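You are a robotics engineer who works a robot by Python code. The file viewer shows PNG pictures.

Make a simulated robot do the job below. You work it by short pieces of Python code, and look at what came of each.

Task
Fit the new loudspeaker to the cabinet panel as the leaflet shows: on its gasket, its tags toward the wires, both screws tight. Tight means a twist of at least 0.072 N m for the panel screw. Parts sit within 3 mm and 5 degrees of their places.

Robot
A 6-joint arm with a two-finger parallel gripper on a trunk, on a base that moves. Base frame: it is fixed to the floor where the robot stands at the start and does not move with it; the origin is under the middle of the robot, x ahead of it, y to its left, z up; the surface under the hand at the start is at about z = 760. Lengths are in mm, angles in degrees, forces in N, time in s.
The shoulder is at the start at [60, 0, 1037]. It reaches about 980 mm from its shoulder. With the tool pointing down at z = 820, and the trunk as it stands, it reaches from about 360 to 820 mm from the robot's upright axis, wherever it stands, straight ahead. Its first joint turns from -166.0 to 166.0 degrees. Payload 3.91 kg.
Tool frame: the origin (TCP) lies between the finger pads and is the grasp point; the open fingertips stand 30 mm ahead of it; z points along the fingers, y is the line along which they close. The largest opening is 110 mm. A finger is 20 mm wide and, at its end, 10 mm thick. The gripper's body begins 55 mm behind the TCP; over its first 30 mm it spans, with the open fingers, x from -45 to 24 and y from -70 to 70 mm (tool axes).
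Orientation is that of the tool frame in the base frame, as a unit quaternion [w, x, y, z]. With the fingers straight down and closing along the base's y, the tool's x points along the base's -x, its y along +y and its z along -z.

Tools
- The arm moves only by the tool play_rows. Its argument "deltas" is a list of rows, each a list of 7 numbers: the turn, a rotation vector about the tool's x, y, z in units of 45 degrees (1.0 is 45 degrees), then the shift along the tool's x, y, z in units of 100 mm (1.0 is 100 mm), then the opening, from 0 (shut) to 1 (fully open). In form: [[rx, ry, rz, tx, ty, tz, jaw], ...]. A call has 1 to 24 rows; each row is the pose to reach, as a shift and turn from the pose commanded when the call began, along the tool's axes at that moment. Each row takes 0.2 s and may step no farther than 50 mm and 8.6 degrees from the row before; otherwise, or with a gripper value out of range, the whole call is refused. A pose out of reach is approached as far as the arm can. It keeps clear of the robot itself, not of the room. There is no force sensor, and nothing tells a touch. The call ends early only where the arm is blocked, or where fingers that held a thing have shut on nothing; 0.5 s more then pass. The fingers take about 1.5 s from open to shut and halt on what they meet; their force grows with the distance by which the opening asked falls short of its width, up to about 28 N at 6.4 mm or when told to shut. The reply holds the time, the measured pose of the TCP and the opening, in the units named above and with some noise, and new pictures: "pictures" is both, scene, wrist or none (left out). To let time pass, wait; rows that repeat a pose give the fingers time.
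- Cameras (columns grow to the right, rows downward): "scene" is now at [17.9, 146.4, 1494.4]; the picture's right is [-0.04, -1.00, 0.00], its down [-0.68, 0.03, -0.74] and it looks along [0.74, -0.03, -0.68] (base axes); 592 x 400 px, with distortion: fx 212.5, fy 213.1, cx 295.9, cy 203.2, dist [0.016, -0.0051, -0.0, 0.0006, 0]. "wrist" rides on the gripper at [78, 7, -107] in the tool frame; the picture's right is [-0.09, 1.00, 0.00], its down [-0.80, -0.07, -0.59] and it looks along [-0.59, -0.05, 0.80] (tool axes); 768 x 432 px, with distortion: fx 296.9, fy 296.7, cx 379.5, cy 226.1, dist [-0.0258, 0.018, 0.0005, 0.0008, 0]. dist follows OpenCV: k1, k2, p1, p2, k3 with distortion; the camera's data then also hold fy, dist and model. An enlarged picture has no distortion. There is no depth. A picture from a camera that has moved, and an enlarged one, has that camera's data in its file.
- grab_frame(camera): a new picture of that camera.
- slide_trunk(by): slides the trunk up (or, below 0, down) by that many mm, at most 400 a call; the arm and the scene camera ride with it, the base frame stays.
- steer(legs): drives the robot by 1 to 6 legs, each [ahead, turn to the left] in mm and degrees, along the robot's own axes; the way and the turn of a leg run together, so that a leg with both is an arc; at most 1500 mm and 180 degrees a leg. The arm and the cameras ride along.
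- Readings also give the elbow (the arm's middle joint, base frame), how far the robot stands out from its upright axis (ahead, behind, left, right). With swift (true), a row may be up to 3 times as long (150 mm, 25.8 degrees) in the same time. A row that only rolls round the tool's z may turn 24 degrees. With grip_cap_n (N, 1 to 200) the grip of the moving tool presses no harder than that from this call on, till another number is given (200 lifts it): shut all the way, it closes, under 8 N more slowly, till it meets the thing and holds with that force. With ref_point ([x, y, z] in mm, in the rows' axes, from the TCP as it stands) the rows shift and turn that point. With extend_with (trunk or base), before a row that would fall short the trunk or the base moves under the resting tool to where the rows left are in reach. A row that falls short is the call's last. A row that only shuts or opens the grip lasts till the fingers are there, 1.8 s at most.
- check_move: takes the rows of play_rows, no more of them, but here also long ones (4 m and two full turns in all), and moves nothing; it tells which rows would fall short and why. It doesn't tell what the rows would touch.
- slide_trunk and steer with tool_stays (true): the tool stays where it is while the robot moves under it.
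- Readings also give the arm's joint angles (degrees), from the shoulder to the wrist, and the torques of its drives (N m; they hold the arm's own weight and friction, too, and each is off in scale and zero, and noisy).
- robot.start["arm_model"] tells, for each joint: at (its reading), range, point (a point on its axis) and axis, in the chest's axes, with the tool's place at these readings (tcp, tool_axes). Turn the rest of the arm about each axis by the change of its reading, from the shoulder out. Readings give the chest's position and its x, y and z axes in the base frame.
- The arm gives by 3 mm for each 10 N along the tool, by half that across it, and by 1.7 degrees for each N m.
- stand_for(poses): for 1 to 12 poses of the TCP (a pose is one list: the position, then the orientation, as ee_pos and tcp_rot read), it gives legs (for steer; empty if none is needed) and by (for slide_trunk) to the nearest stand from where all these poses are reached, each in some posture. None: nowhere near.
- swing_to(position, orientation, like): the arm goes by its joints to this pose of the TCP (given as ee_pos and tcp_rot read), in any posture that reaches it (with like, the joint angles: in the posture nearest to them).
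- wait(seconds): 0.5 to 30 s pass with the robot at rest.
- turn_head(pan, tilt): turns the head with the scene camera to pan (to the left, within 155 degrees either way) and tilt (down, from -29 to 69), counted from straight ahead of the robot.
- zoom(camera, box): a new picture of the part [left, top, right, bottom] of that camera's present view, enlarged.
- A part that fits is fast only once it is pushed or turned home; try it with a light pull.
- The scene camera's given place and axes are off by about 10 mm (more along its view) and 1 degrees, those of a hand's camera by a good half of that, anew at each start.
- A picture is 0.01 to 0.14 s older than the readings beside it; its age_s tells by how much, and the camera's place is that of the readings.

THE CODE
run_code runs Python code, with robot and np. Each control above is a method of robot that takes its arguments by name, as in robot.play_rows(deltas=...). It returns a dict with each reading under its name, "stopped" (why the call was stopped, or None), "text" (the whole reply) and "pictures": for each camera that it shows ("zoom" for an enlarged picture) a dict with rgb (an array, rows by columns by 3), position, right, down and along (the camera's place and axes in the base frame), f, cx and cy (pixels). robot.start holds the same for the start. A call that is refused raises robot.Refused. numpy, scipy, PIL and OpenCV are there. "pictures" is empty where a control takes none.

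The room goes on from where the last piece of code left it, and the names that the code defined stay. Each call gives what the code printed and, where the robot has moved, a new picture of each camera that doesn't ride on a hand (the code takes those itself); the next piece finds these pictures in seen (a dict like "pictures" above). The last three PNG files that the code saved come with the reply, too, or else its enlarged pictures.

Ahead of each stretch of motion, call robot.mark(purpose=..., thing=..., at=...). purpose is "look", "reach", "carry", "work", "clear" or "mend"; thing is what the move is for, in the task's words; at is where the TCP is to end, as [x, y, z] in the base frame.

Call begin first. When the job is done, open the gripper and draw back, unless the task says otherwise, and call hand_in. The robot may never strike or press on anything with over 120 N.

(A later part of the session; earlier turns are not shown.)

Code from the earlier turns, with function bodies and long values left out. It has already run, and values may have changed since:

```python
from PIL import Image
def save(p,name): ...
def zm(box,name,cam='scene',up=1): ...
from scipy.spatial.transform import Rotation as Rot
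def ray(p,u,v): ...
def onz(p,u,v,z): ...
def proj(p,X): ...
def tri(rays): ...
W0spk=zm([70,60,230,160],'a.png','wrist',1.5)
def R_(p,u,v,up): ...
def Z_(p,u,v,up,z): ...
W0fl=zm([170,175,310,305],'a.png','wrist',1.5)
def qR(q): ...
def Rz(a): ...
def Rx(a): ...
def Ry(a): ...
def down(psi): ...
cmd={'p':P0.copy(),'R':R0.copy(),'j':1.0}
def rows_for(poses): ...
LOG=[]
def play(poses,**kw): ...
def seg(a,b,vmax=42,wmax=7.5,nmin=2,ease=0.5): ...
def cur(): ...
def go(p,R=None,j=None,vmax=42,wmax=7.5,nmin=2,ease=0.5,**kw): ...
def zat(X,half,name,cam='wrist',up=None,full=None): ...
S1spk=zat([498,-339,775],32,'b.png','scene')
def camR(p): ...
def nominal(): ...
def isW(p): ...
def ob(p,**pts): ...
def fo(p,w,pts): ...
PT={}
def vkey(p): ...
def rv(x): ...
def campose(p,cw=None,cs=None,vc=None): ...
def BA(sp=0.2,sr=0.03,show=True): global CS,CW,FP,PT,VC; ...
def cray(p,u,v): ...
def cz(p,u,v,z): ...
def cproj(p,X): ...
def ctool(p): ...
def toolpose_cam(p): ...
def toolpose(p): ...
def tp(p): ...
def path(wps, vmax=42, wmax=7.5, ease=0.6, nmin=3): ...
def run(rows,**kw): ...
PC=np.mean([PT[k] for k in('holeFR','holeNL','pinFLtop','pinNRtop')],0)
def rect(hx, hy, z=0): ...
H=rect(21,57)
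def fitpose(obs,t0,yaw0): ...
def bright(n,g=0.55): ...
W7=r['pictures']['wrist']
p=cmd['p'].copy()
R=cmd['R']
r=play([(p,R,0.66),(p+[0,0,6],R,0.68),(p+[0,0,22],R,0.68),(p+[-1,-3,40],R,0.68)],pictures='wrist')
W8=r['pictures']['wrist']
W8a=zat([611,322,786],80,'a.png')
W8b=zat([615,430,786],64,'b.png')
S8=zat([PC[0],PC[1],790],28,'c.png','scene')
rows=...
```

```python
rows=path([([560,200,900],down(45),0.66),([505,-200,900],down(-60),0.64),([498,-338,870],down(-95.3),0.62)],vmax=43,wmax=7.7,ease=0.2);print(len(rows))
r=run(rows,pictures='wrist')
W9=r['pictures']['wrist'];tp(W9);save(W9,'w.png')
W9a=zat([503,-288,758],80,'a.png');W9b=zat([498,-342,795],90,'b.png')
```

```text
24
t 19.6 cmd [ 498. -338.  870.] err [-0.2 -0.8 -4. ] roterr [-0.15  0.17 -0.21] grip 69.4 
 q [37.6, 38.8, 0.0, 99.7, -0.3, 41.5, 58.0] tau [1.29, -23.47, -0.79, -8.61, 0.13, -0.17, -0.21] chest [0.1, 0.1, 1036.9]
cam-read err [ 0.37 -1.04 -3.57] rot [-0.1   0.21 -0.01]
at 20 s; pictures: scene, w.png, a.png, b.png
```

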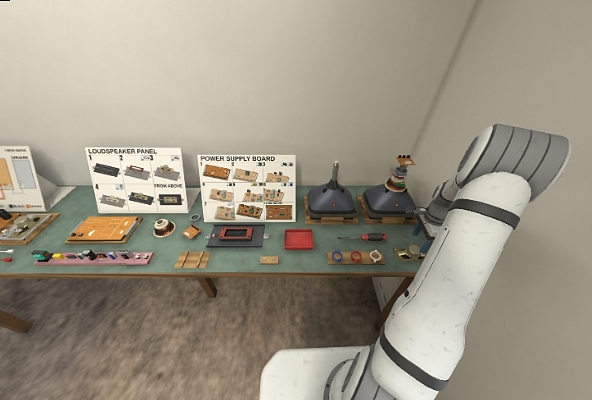

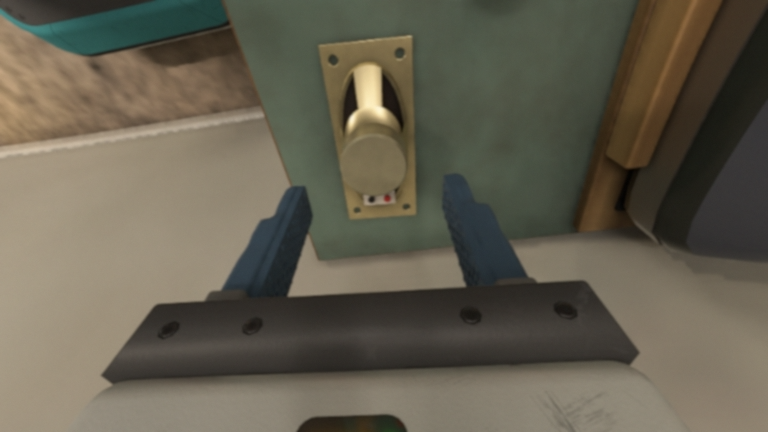

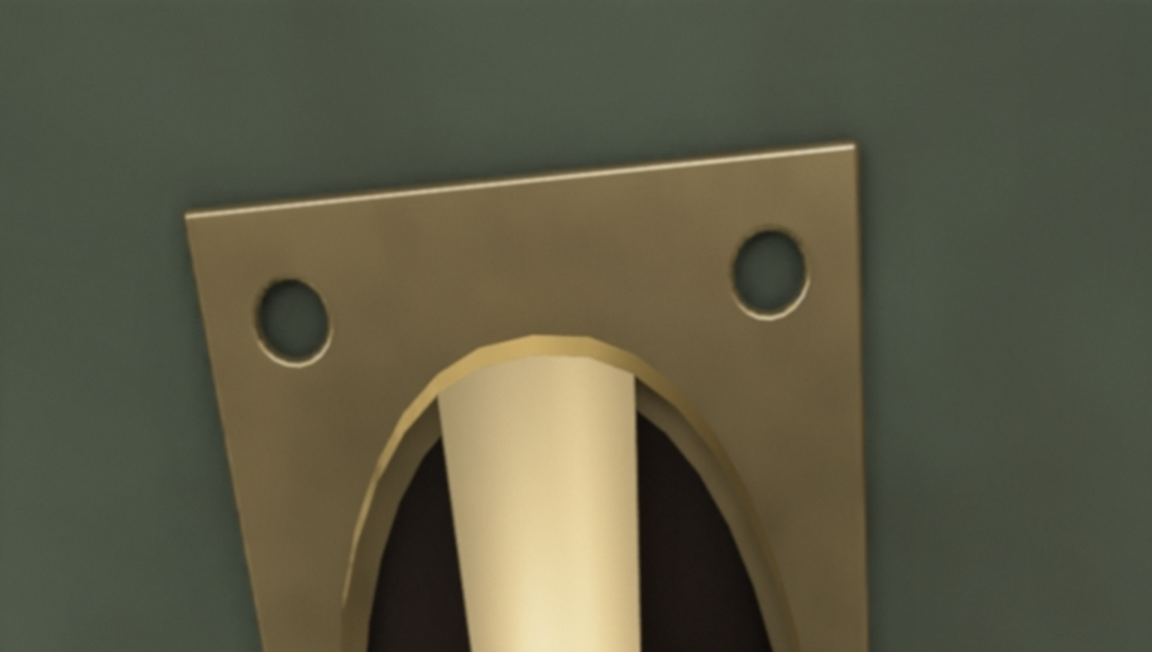

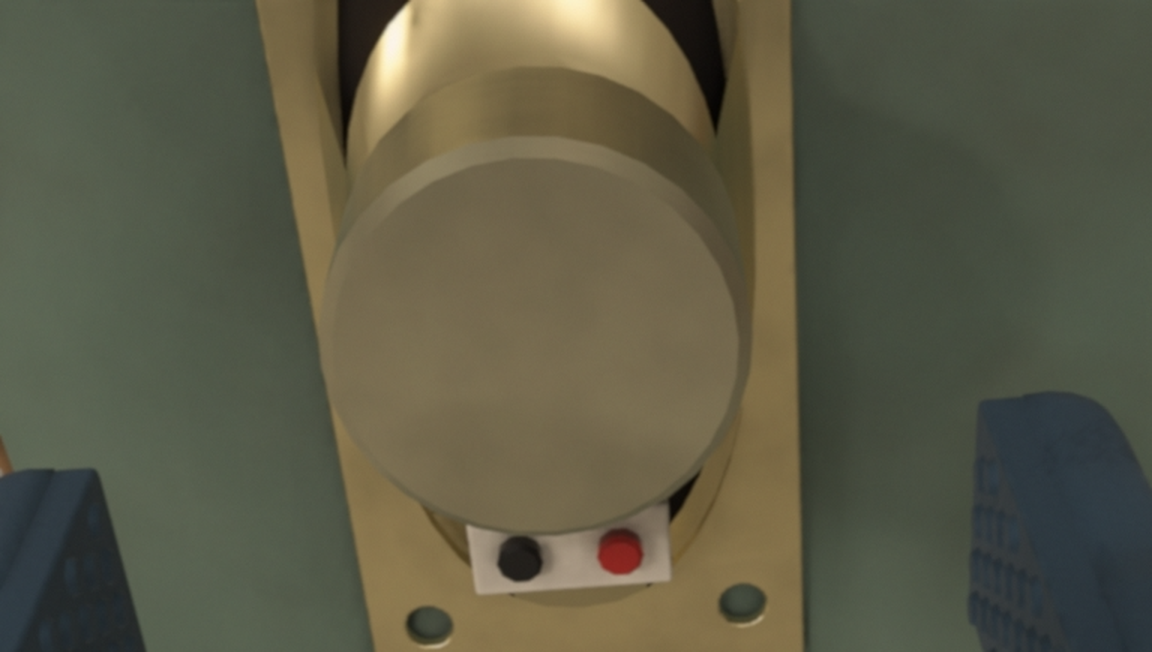

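```python
NOM=[(robot.start,W0fl)]+[(r_,r_['pictures']['wrist']) for _,_,r_ in LOG if 'wrist' in r_['pictures']]
TN,RN=nominal();print(TN,np.std([qR(r['tcp_rot']).T@(p['position']-np.array(r['ee_pos'])) for r,p in NOM],0))
CMDV={}
def toolpose(p):
    k=vkey(p)
    if k not in CMDV:
        rr=[robot.start] if k==vkey(W0fl) else [r_ for _,_,r_ in LOG if 'wrist' in r_['pictures'] and vkey(r_['pictures']['wrist'])==k]
        r_=rr[0] if rr else LOG[-1][2]
        if not rr:print('note: view taken later than the reading')
        t,R=toolpose_cam(p);CMDV[k]=((t+np.array(r_['ee_pos']))/2,Rot.from_matrix([R,qR(r_['tcp_rot'])]).mean().as_matrix())
    return CMDV[k]
ob(W9a,spkNL=(184,213),spkFL=(858,143),spkNLh=(293.5,321.5),spkFLh=(770,272.5))
ob(W9b,spkNRh=(429.5,627.5),spkFRh=(742.5,605.5))
BA(0.4,0.06,True)
ts,Rs=fitpose([(W9a,H['NL'],(293.5,321.5)),(W9a,H['FL'],(770,272.5)),(W9b,H['NR'],(429.5,627.5)),(W9b,H['FR'],(742.5,605.5))],[498,-342,756],-5.3)
for z in (795,800,805):
    q=np.array([cz(W9b,u,v,z) for u,v in[(535,157),(330,345),(738,345),(535,531)]]);print(z,(q[0]+q[3])/2,(q[1]+q[2])/2,np.linalg.norm(q[0]-q[3]),np.linalg.norm(q[1]-q[2]))
for z in (775,780,785):print(z,cz(W9b,535,66,z))
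```

```text
[  78.15    6.61 -106.54] [0.56 0.71 0.81]
chi2 149.75328342513595 dof 158 
CW [ 2.22  3.45  1.88  0.31 -0.14 -0.02] +- [0.41 0.2  0.51 0.06 0.07 0.05] 
CS [ 7.16 -0.25  0.22 -0.29  0.26  0.01] FP [0.1  0.59]
[ 425.1  -62.4 1123.4] [-0.37  0.23  0.33  0.06  0.05 -0.08]
[ 453.2  250.1 1038.2] [ 0.52  0.17 -0.52 -0.08 -0.08 -0.04]
[491.6 446.  965.8] [ 0.45 -0.36 -0.51  0.01  0.02  0.05]
[494.  451.1 906.6] [-0.92  0.34  0.83  0.05  0.03  0.03]
[ 512.8 -261.7  973.2] [ 0.21 -0.17  0.1   0.   -0.01  0.03]
[602.1 298.1 958. ] [ 0.11 -0.2  -0.25 -0.    0.01 -0.02]
outlier boxNL [ 453.2  250.1 1038.2] [0.77 2.9 ]
fing [-0.02  0.47 -0.43  0.09 -0.12 -0.22  0.18 -0.    0.06 -0.05  0.24  1.08
 -0.67 -0.28 -0.06 -1.1 ]
blkFL [503.62 263.23 766.73]
blkFR [501.66 193.61 766.7 ]
blkNL [474.17 264.01 766.71]
blkNR [472.01 194.37 766.7 ]
boxFR [639.96 307.21 783.07]
boxNL [584.52 442.22 783.  ]
boxNR [580.7  308.98 783.02]
g2FR [630.97 317.76 787.15]
g2NL [592.85 433.02 786.83]
g2iFR [631.56 328.87 786.9 ]
g2iNL [592.66 421.88 787.04]
g2iNR [589.59 330.01 787.6 ]
gFL [533.04 592.75 776.49]
gFR [528.62 461.42 776.49]
gNL [475.38 594.47 776.47]
gNR [471.24 463.2  776.47]
ghFL [524.83 584.13 776.49]
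ghFR [521.12 470.36 776.5 ]
ghNL [482.96 585.52 776.51]
ghNR [479.23 471.68 776.5 ]
giFL [524.53 573.31 776.5 ]
giFR [521.53 481.49 776.51]
giNL [482.79 574.55 776.5 ]
giNR [479.77 482.77 776.51]
hanghole [ 577.83 -246.93  788.59]
holeFR [631.68 317.29 783.06]
holeNL [593.24 432.21 783.08]
pinFLtop [635.27 430.8  793.81]
pinNRtop [589.63 318.42 793.72]
scrL [488.35 246.66 774.94]
scrR [487.32 210.79 774.95]
spkFL [ 531.53 -277.14  759.04]
spkFLh [ 522.89 -285.27  759.08]
spkFR [ 519.22 -408.63  759.05]
spkNL [ 473.94 -271.72  759.03]
spkNLh [ 480.97 -281.37  759.06]
spkNR [ 461.73 -402.97  759.04]
spkNRh [ 470.29 -395.33  759.06]
pose [ 496.62 -340.01  759.61] rx,ry,yaw [-0.31  0.04 -5.37] rms px 0.2
795 [ 496.02 -342.02  795.  ] [ 496.14 -340.82  795.  ] 41.08853870364337 41.19878282977024
800 [ 496.6  -339.69  800.  ] [ 496.71 -338.51  800.  ] 39.92093979755232 40.02805115417385
805 [ 497.18 -337.35  805.  ] [ 497.29 -336.21  805.  ] 38.753340891461214 38.85731947857742
775 [ 499.98 -319.59  775.  ]
780 [ 500.4  -318.06  780.  ]
785 [ 500.81 -316.54  785.  ]
at 20 s; pictures: none, as the robot has not moved
```

```python
robot.mark(purpose='reach',thing='loudspeaker',at=[496.6,-340,812])
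p=np.array([496.6,-340,812.0]);R=down(-95.35)
rows=seg(cur(),(p,R,0.48),vmax=20,ease=1)+[(p,R,0)]
r=play(rows,grip_cap_n=25,pictures='wrist')
W10=r['pictures']['wrist'];tp(W10);save(W10,'w.png')
W10a=zat([503,-288,759],90,'a.png')
```

```text
t 21.5 cmd [ 496.6 -340.   812. ] err [ 0.5  0.5 -1. ] roterr [-0.08  0.08 -0.16] grip 42.1 
 q [37.8, 44.5, 0.0, 100.1, -0.2, 35.4, 57.8] tau [1.83, -24.04, -0.78, -7.9, 0.05, -0.23, -0.14] chest [0.2, -0.1, 1036.9]
cam-read err [-0.12 -1.16 -1.38] rot [-0.09  0.13 -0.02]
at 22 s; pictures: scene, w.png, a.png
```

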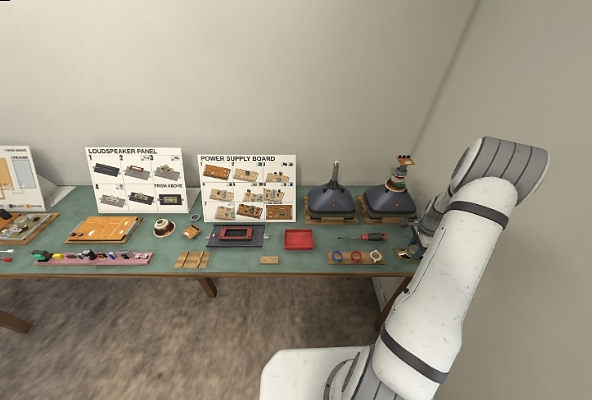

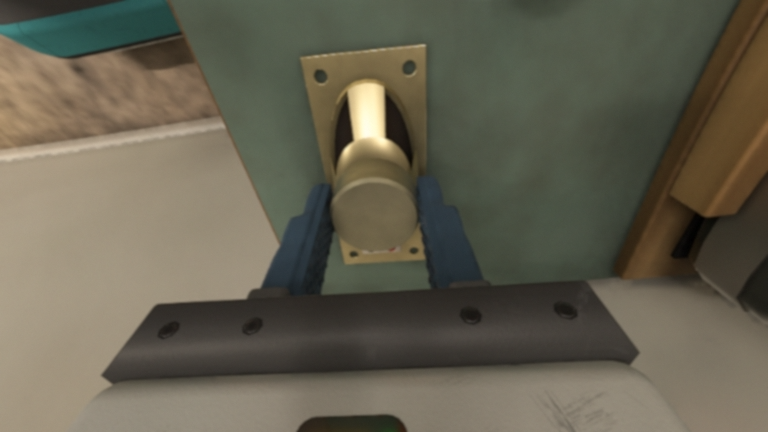

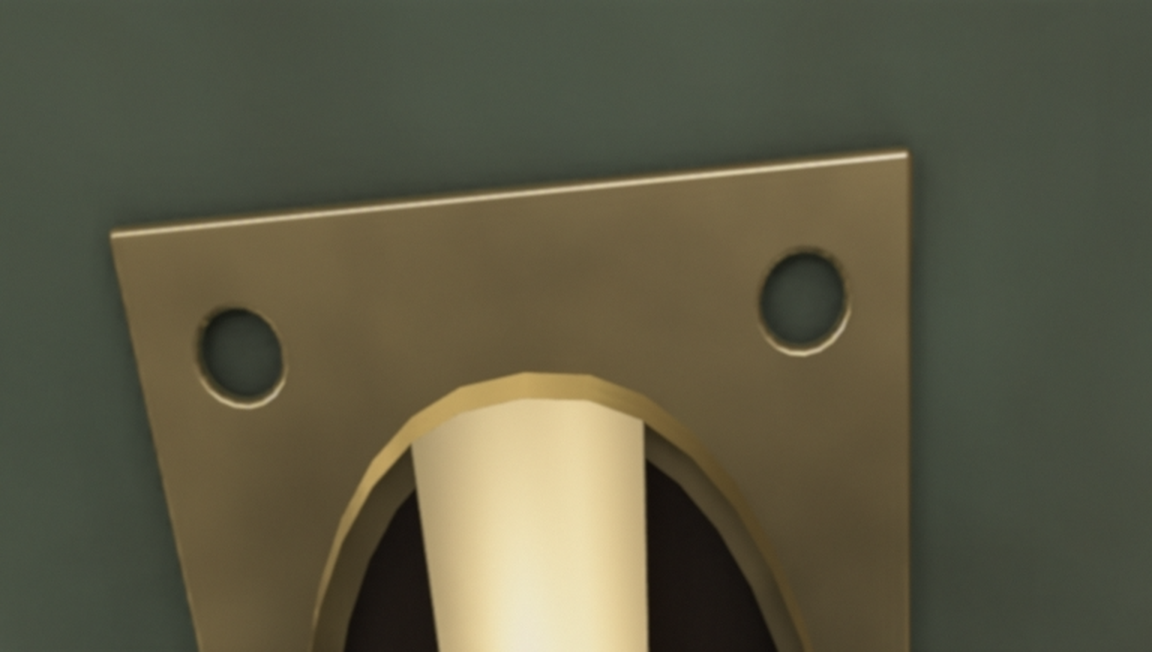

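```python
robot.mark(purpose='carry',thing='loudspeaker',at=[612,376,840])
rows=path([([497,-338,850],down(-92),0),([515,-190,915],down(-45),0),([560,200,915],down(50),0),([610,370,880],down(87),0),([612.3,375.8,853],down(88.1),0)],vmax=40,wmax=7.5,ease=0.5);print(len(rows))
k=int(np.argmin([abs(x[0][1]+110) for x in rows]))+1
r=play(rows[:k],pictures='wrist');W11=r['pictures']['wrist'];tp(W11);save(W11,'w11.png')
W11a=zat([580,-205,774],100,'d1.png');W11b=zat([590,-90,765],100,'d2.png')
r=run(rows[k:],pictures='wrist');W12=r['pictures']['wrist'];tp(W12)
W12a=zm([280,30,450,126],'a.png','wrist',1.5);W12b=zm([320,210,450,283],'b.png','wrist',1.5);S12=zat([PC[0],PC[1],800],28,'c.png','scene')
bright('a.png',.7);bright('b.png',.8)
```

```text
30
STOPPED t: 22.7
ee_pos: [498.9, -331.3, 864.9]
tcp_rot: [0.001, 0.676, 0.736, -0.001]
grip_width: 24.4
joint angles: [37.1, 38.5, 0.0, 101.0, -0.1, 40.2, 48.2]
joint torques: [1.94, -22.25, -0.74, -8.68, 0.29, -0.03, -0.24]
elbow: [280.0, -167.1, 1326.4]
joints allow a turn about the tool's z of: [120.0, -220.0]
trunk travel left (down, up): [-462.0, 148.0]
robot x, y, heading: [-1.2, -0.5, 0.0]
stands out: [557.0, 260.0, 263.0, 388.0]
chest position: [0.1, 0.0, 1036.9]
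chest axes: [[1.0, 0.0, -0.0001], [0.0, 1.0, -0.0002], [0.0001, 0.0002, 1.0]]
head pan, tilt: [-2.2, 42.6]
stopped in row 5: the held thing left the tool; the commanded pose is now the measured one
t 22.7 cmd [ 496.6 -340.   812. ] err [ 2.3  8.7 52.9] roterr [-0.16  0.01 10.22] grip 24.4 
 q [37.1, 38.5, 0.0, 101.0, -0.1, 40.2, 48.2] tau [1.94, -22.25, -0.74, -8.68, 0.29, -0.03, -0.24] chest [0.1, 0.0, 1036.9]
cam-read err [ 2.12  9.36 52.27] rot [-0.24 -0.14 10.35]
Traceback (most recent call last):
  File "code27", line 6, in <module>
    r=run(rows[k:],pictures='wrist');W12=r['pictures']['wrist'];tp(W12)
  File "code18", line 29, in run
    return play(rows,**kw,**({'pictures':pic} if pic else {}))
  File "code10", line 3, in play
    r=robot.play_rows(deltas=rows_for(poses),**kw)
Refused: row 1 steps farther than a row can; nothing moved
at 23 s; pictures: scene, w11.png, d1.png, d2.png
```

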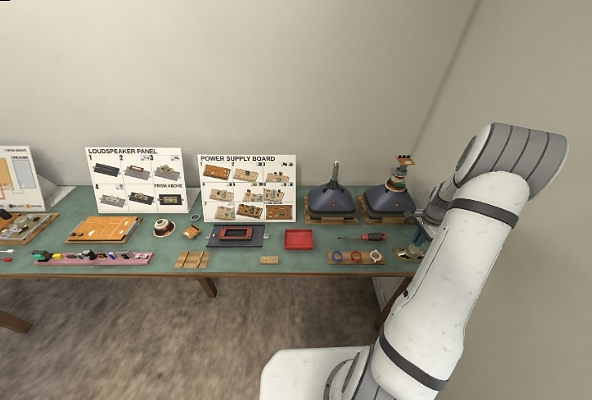

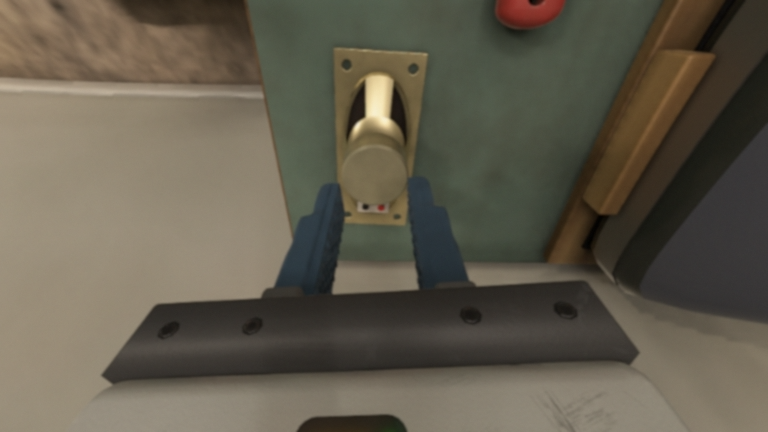

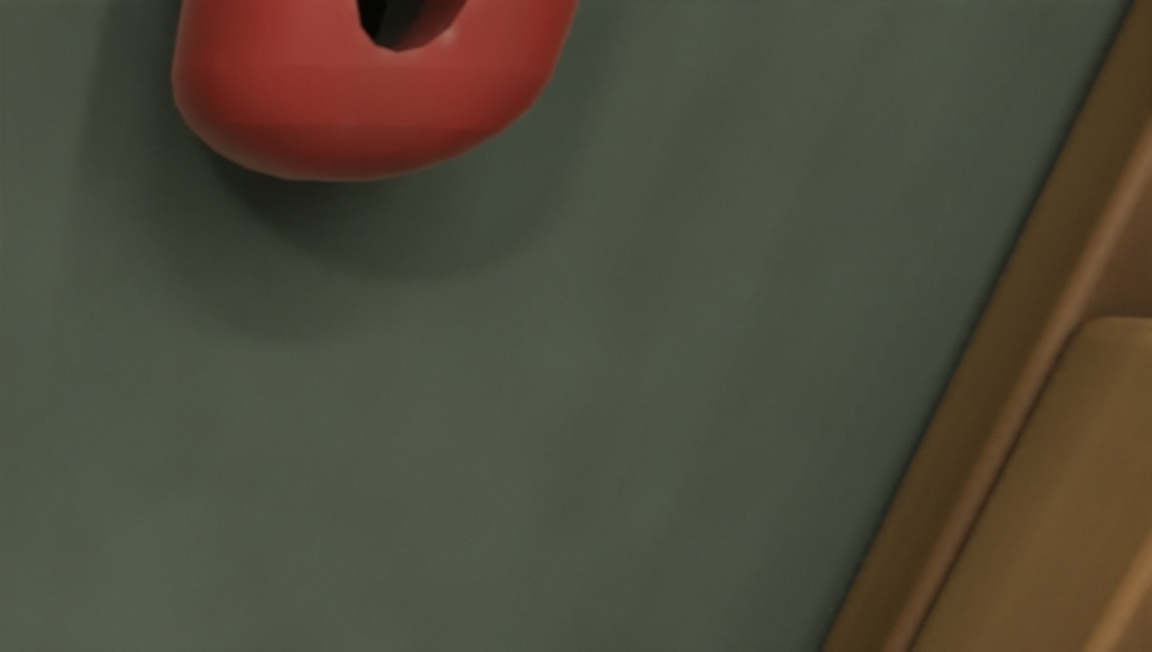

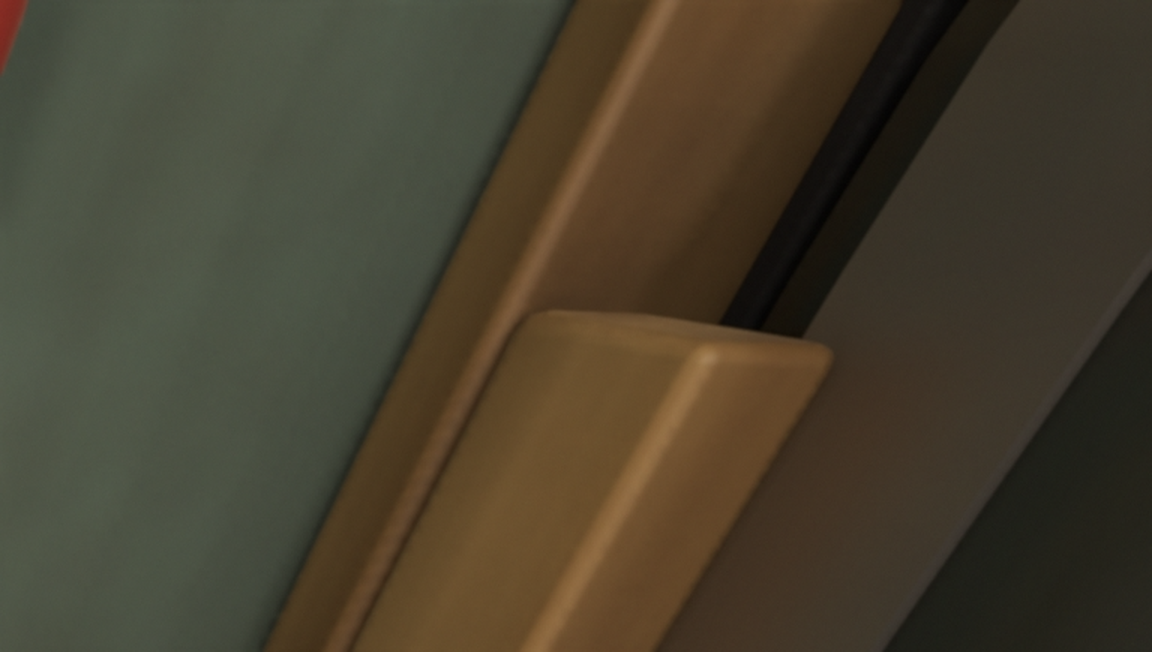

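```python
t,R=toolpose(W11);cmd['p'],cmd['R'],cmd['j']=t.copy(),R.copy(),0.0
f=robot.grab_frame(camera='wrist')['pictures']['wrist'];save(f,'w.png');print(f['position'],W11['position'])
W11a=zat([503,-288,758],80,'a.png');W11b=zat([498,-352,790],90,'b.png')
print(LOG[-2][2]['text'])
```

```text
[ 498.3 -252.   971. ] [ 498.2 -251.8  970.5]
t: 21.5
ee_pos: [497.1, -339.5, 811.0]
tcp_rot: [0.0, 0.74, 0.672, -0.001]
grip_width: 42.1
joint angles: [37.8, 44.5, 0.0, 100.1, -0.2, 35.4, 57.8]
joint torques: [1.83, -24.04, -0.78, -7.9, 0.05, -0.23, -0.14]
elbow: [301.4, -190.6, 1297.1]
joints allow a turn about the tool's z of: [110.0, -230.0]
trunk travel left (down, up): [-462.0, 148.0]
robot x, y, heading: [-1.2, -0.5, 0.0]
stands out: [557.0, 260.0, 263.0, 397.0]
chest position: [0.2, -0.1, 1036.9]
chest axes: [[1.0, 0.0, -0.0002], [0.0, 1.0, 0.0], [0.0002, 0.0, 1.0]]
head pan, tilt: [-2.2, 42.6]
at 23 s; pictures: w.png, a.png, b.png
```

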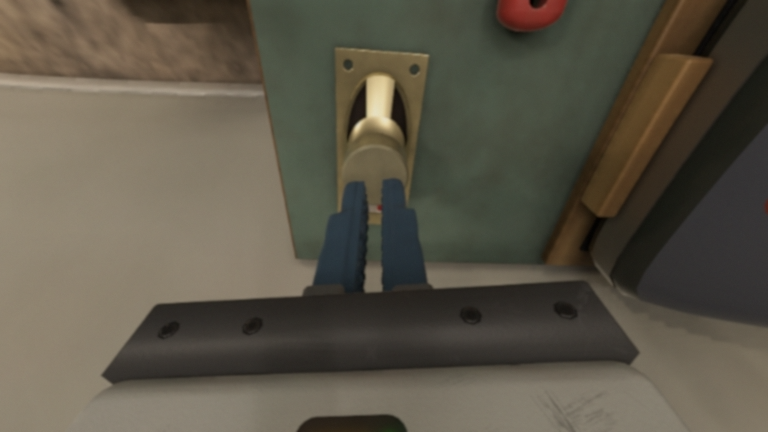

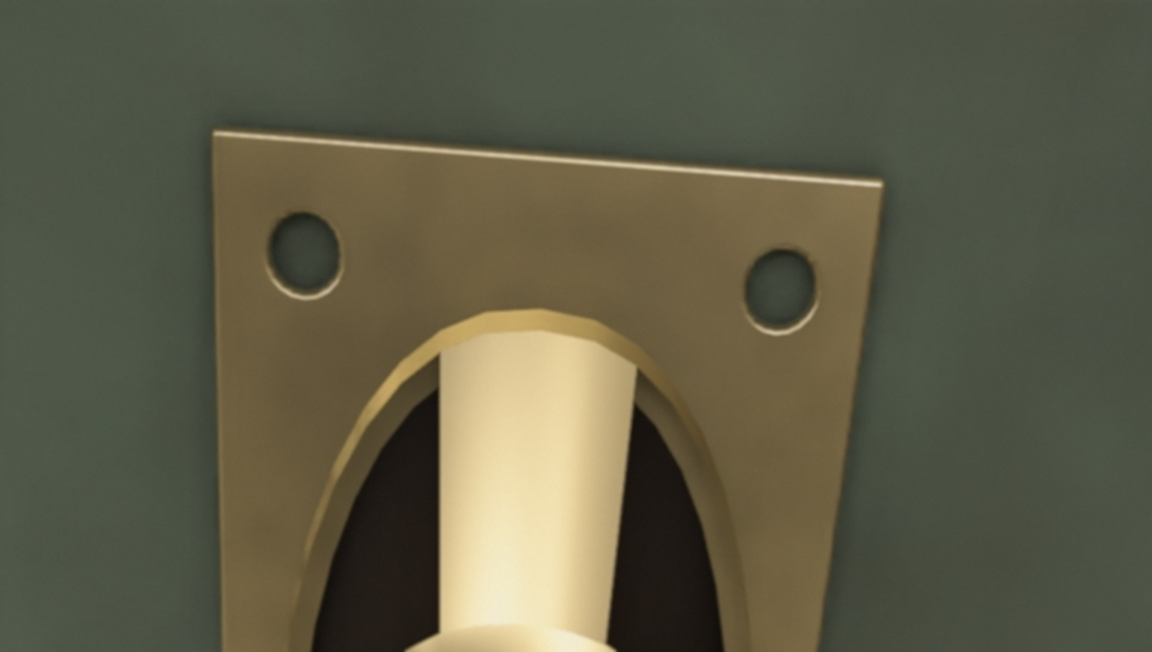

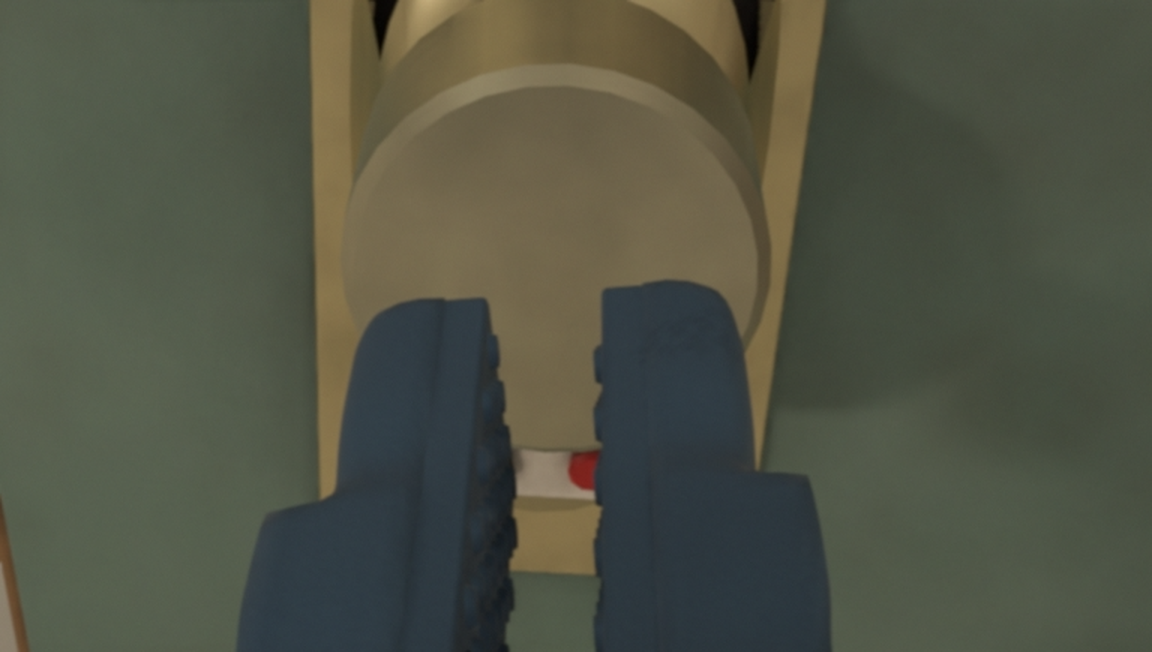

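```python
for k,uv in [('spkNLh',(304.5,253.5)),('spkFLh',(781,290))]:print(k,cz(W11a,*uv,759.05),PT[k])
for k,uv in [('spkNLh',(241,356)),('spkFLh',(804,300.5))]:print('at grip',k,cz(W10a,*uv,759.05),PT[k])
Image.fromarray(W10['rgb'][130:300,240:510]).resize((1080,680),Image.LANCZOS).save('a.png')
S11=zm([381,232,445,275],'b.png',up=2)
print(cproj(S11,PT['spkNLh']),cproj(S11,PT['spkNL']),cproj(S1spk,PT['spkNLh']))
zm([0,130,150,280],'c.png',up=2);
```

```text
note: view taken later than the reading
spkNLh [ 481.1  -279.87  759.05] [ 480.97 -281.37  759.06]
spkFLh [ 523.28 -282.81  759.05] [ 522.89 -285.27  759.08]
at grip spkNLh [ 480.94 -282.56  759.05] [ 480.97 -281.37  759.06]
at grip spkFLh [ 523.14 -286.55  759.05] [ 522.89 -285.27  759.08]
[320.89 495.61] [289.06 525.77] [327.85 533.95]
at 23 s; pictures: a.png, b.png, c.png
```

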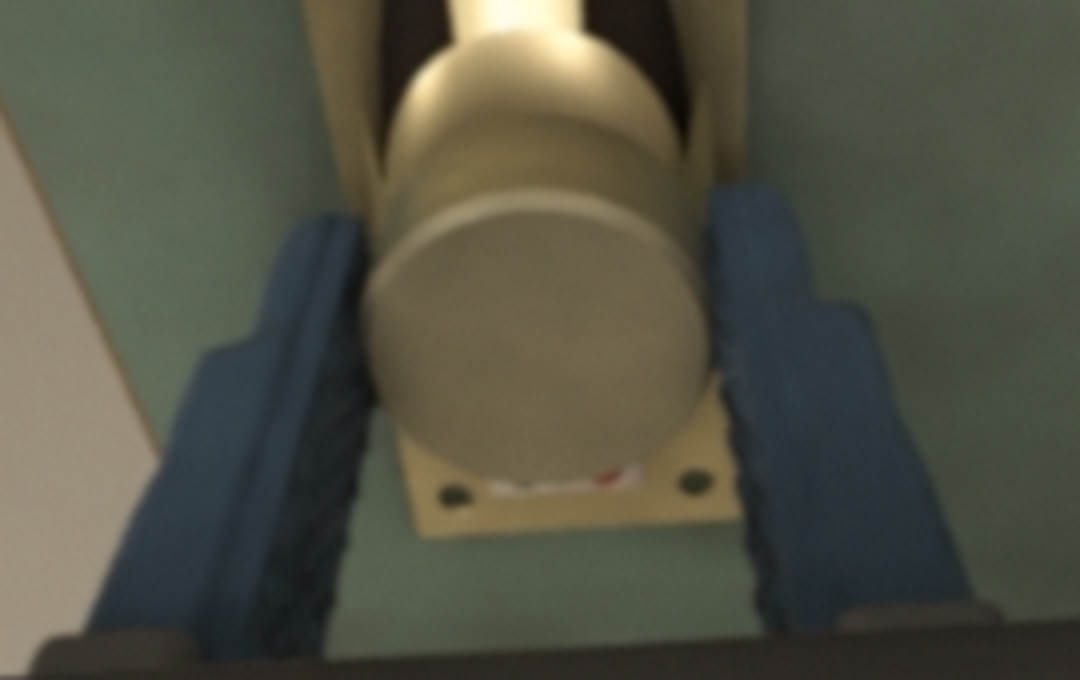

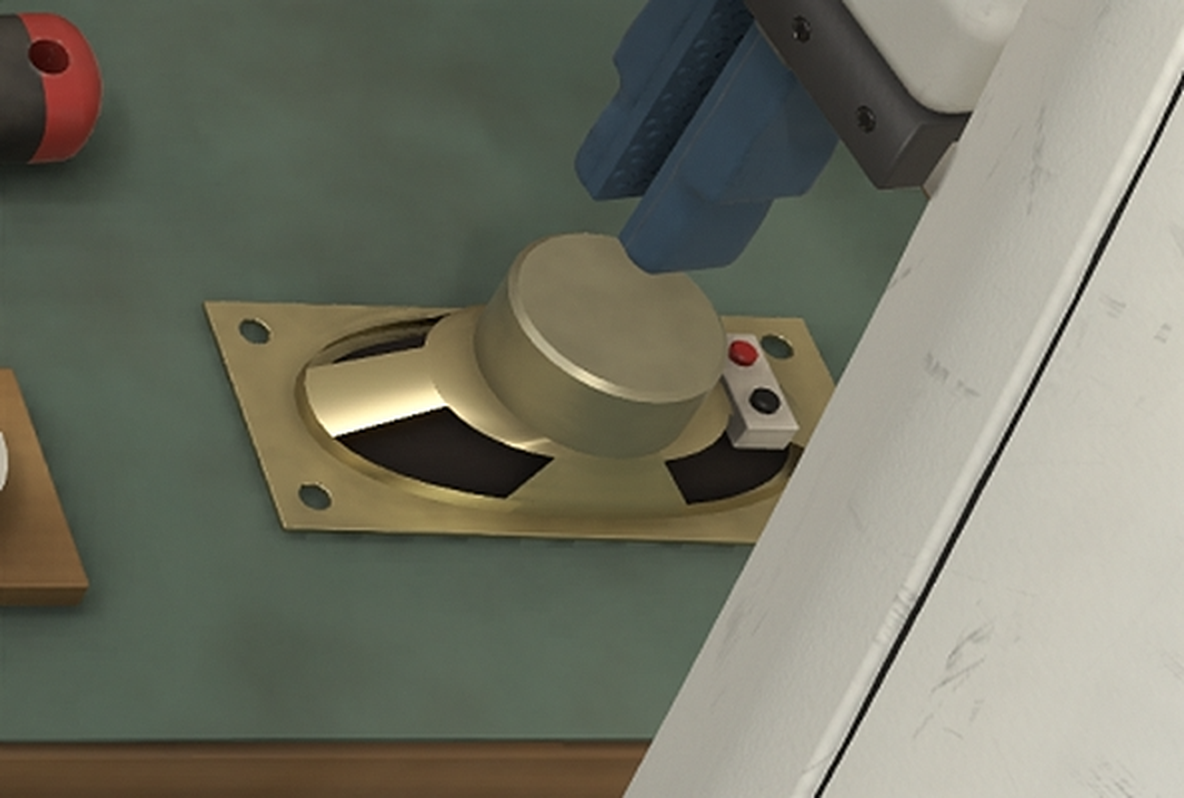

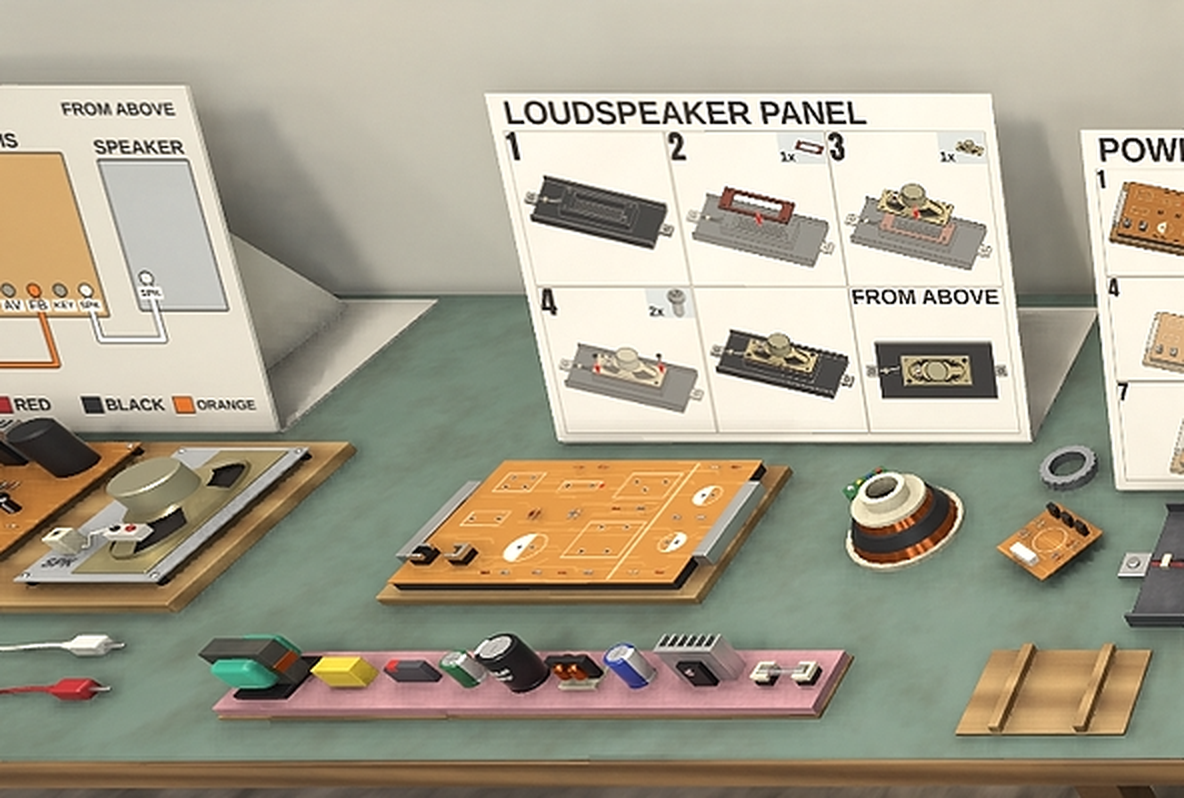

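```python
class Stop(Exception):pass
def play(poses,**kw):
    r=robot.play_rows(deltas=rows_for(poses),**kw)
    if r['stopped']:
        print('STOPPED',r['text']);cmd['p'],cmd['R']=np.array(r['ee_pos'],float),qR(r['tcp_rot']);LOG.append((cmd['p'].copy(),cmd['R'].copy(),r));raise Stop(r['stopped'])
    cmd['p'],cmd['R'],cmd['j']=np.array(poses[-1][0],float),poses[-1][1].copy(),poses[-1][2]
    LOG.append((cmd['p'].copy(),cmd['R'].copy(),r))
    e=Rot.from_matrix(qR(r['tcp_rot'])@cmd['R'].T).as_rotvec(degrees=True)
    print('t',r['t'],'cmd',cmd['p'],'err',np.array(r['ee_pos'])-cmd['p'],'roterr',e,'grip',r['grip_width'],'\n q',r['joint angles'],'tau',r['joint torques'])
    return r
a=cz(W11a,304.5,253.5,759.05);b=cz(W11a,781,290,759.05);yaw=np.degrees(np.arctan2(*(b-a)[[1,0]]));c=(a+b)/2-Rz(yaw)@[0,57,0];print(yaw,c)
robot.mark(purpose='mend',thing='loudspeaker',at=[float(c[0]),float(c[1]),813])
p=np.array([c[0],c[1]-0.4,813.0]);R=down(-90+yaw)
rows=seg(cur(),(p+[0,0,26],R,0.55),nmin=5,ease=0.5);rows=[(x,y,0.55) for x,y,_ in rows]
r=play(rows,grip_cap_n=200)
if r['grip_width']>52:
    r=play(seg(cur(),(p,R,0.55),nmin=3,ease=1)+[(p,R,0),(p,R,0),(p,R,0)],pictures='wrist')
    W13=r['pictures']['wrist'];tp(W13);W13m=zm([290,150,470,272],'a.png','wrist',1.5)
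```

```text
-3.990276876947656 [ 498.22 -338.2   759.05]
t 24.8 cmd [ 498.22 -338.6   839.  ] err [-1.22  1.1  -1.1 ] roterr [-0.08  0.08  0.02] grip 60.5 
 q [37.7, 41.7, 0.0, 100.2, -0.2, 38.2, 56.5] tau [1.28, -22.7, -0.82, -8.79, 0.23, -0.14, -0.26]
t 26.9 cmd [ 498.22 -338.6   813.  ] err [-2.22  2.3  -0.9 ] roterr [-0.08  0.08  0.02] grip 42.2 
 q [37.7, 44.3, 0.0, 100.3, -0.1, 35.3, 56.4] tau [1.31, -24.26, -0.88, -8.23, 0.06, -0.34, -0.16]
cam-read err [-2.16  0.64 -2.02] rot [-0.07  0.1   0.13]
at 27 s; pictures: scene, a.png
```

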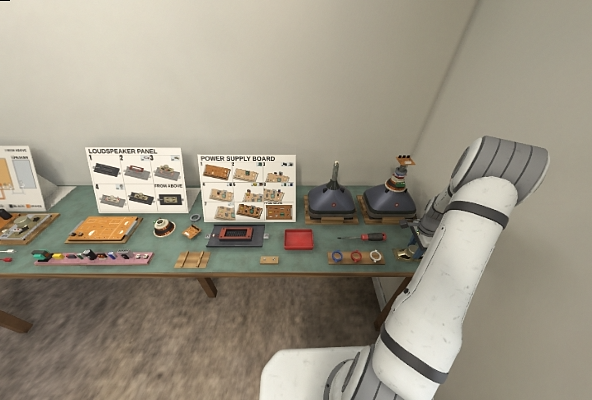

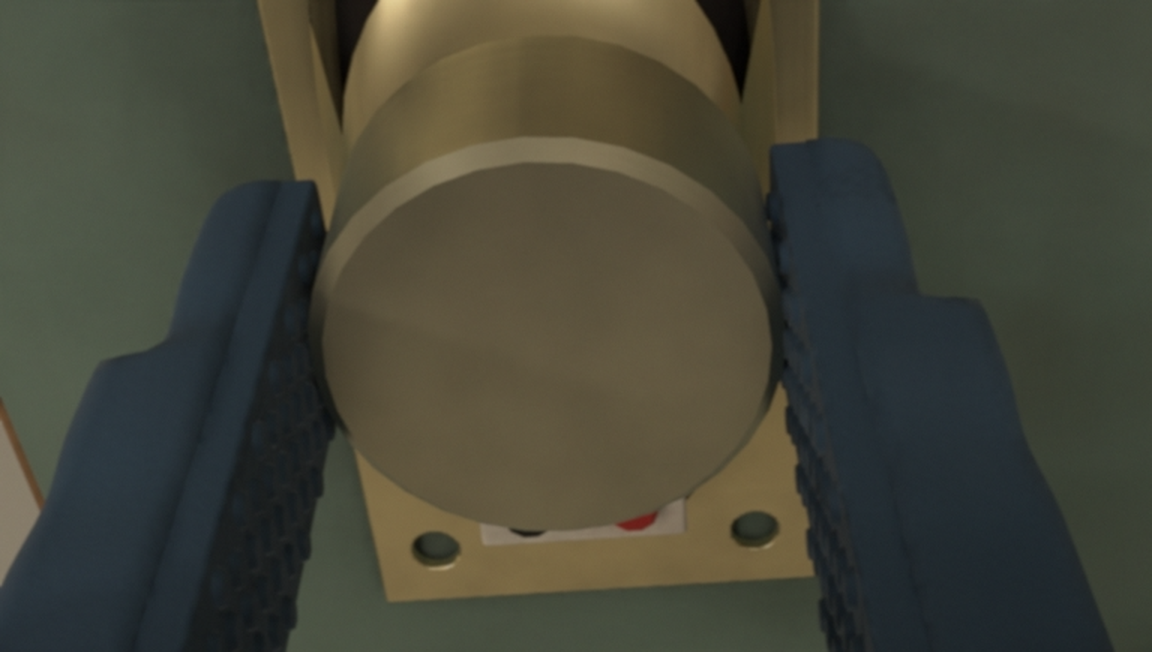

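```python
cmd['p']=cmd['p']+[-1.6,1.2,-0.5]
r=go(cmd['p']+[0,0,10],nmin=5,ease=1,pictures='wrist')
W14=r['pictures']['wrist'];tp(W14);W14m=zm([290,150,470,272],'a.png','wrist',1.5);S14=zm([381,232,445,275],'b.png',up=2)
```

```text
t 28.2 cmd [ 496.62 -337.4   822.5 ] err [ 0.28 -0.9  -0.8 ] roterr [-0.08  0.08  0.02] grip 42.2 
 q [37.7, 43.3, 0.0, 100.2, -0.2, 36.5, 56.4] tau [1.82, -24.81, -0.7, -8.92, 0.23, -0.06, -0.25]
cam-read err [ 0.15 -3.78 -0.93] rot [0.02 0.15 0.06]
at 28 s; pictures: scene, a.png, b.png
```

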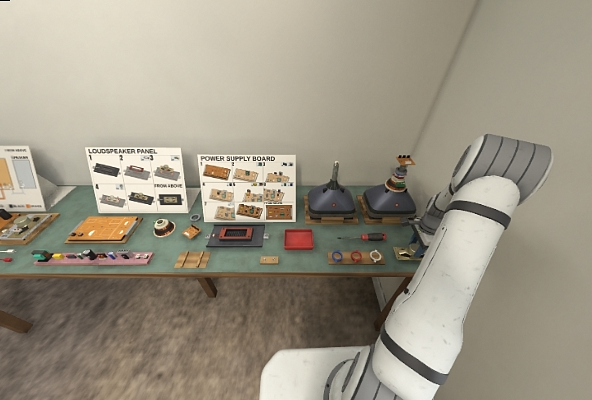

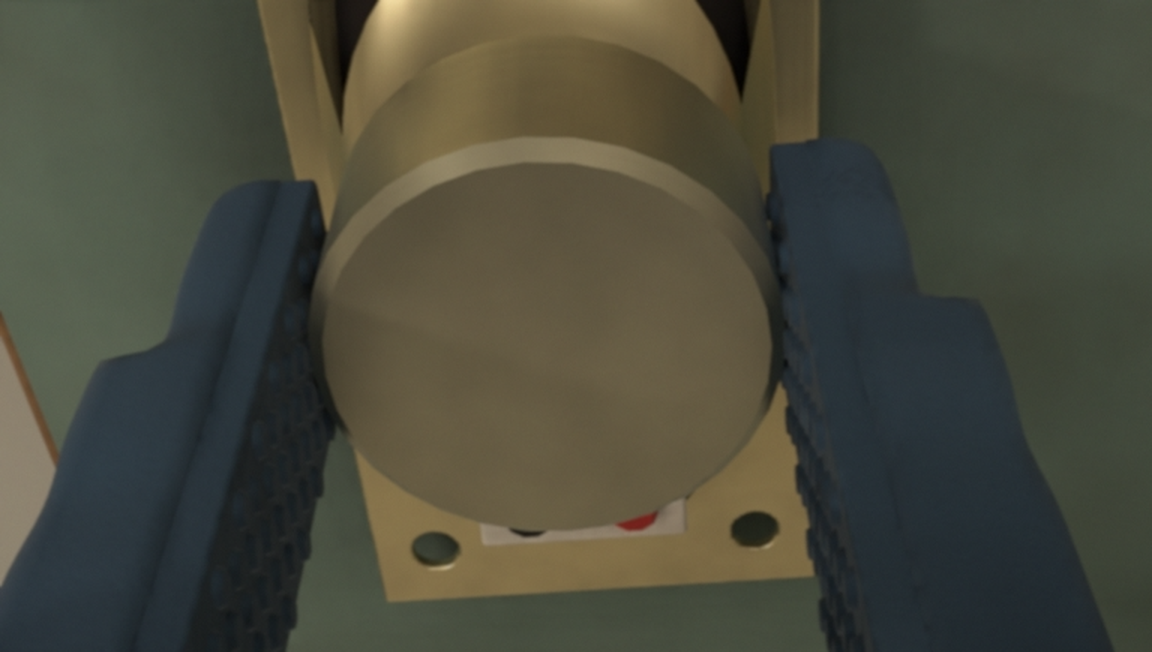

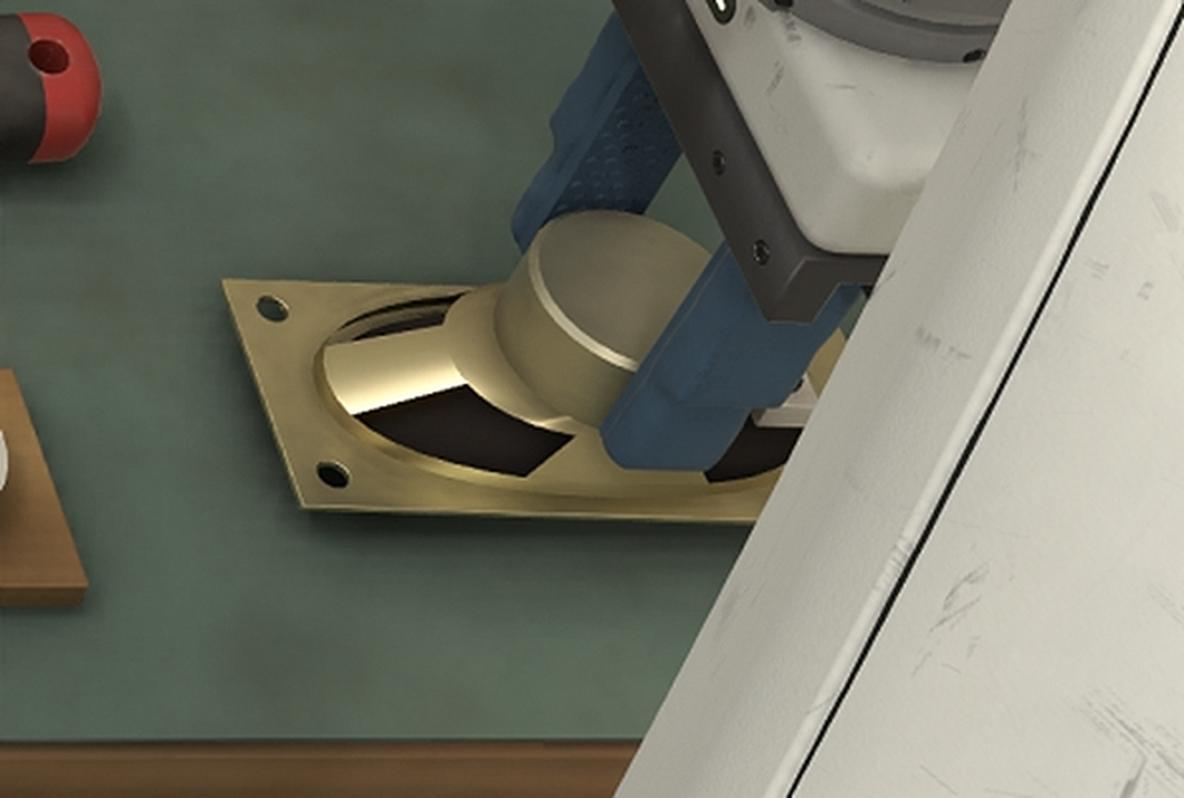

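```python
robot.mark(purpose='carry',thing='loudspeaker',at=[612,376,840])
rows=path([([497,-333,855],down(-90),0),([515,-190,895],down(-45),0),([560,200,895],down(50),0),([610,368,875],down(87),0),([612.3,375.8,853],down(88.1),0)],vmax=38,wmax=7.3,ease=0.8);print(len(rows))
k=int(np.argmin([abs(x[0][1]+130) for x in rows]))+1
r=play(rows[:k],pictures='wrist');W15=r['pictures']['wrist'];tp(W15);save(W15,'w.png')
W15m=zm([290,150,470,272],'a.png','wrist',1.5);W15a=zat([580,-205,774],110,'b.png')
```

```text
35
t 31.5 cmd [ 521.45 -131.33  895.  ] err [ 1.25 -3.37 -0.8 ] roterr [-0.25 -0.05  0.18] grip 42.2 
 q [16.0, 28.8, 0.0, 113.7, -0.3, 37.4, 13.1] tau [1.33, -20.79, -0.83, -8.42, 0.27, -0.16, -0.26]
cam-read err [ 2.25 -3.07 -1.35] rot [-0.2  -0.03  0.15]
at 31 s; pictures: scene, w.png, a.png, b.png
```

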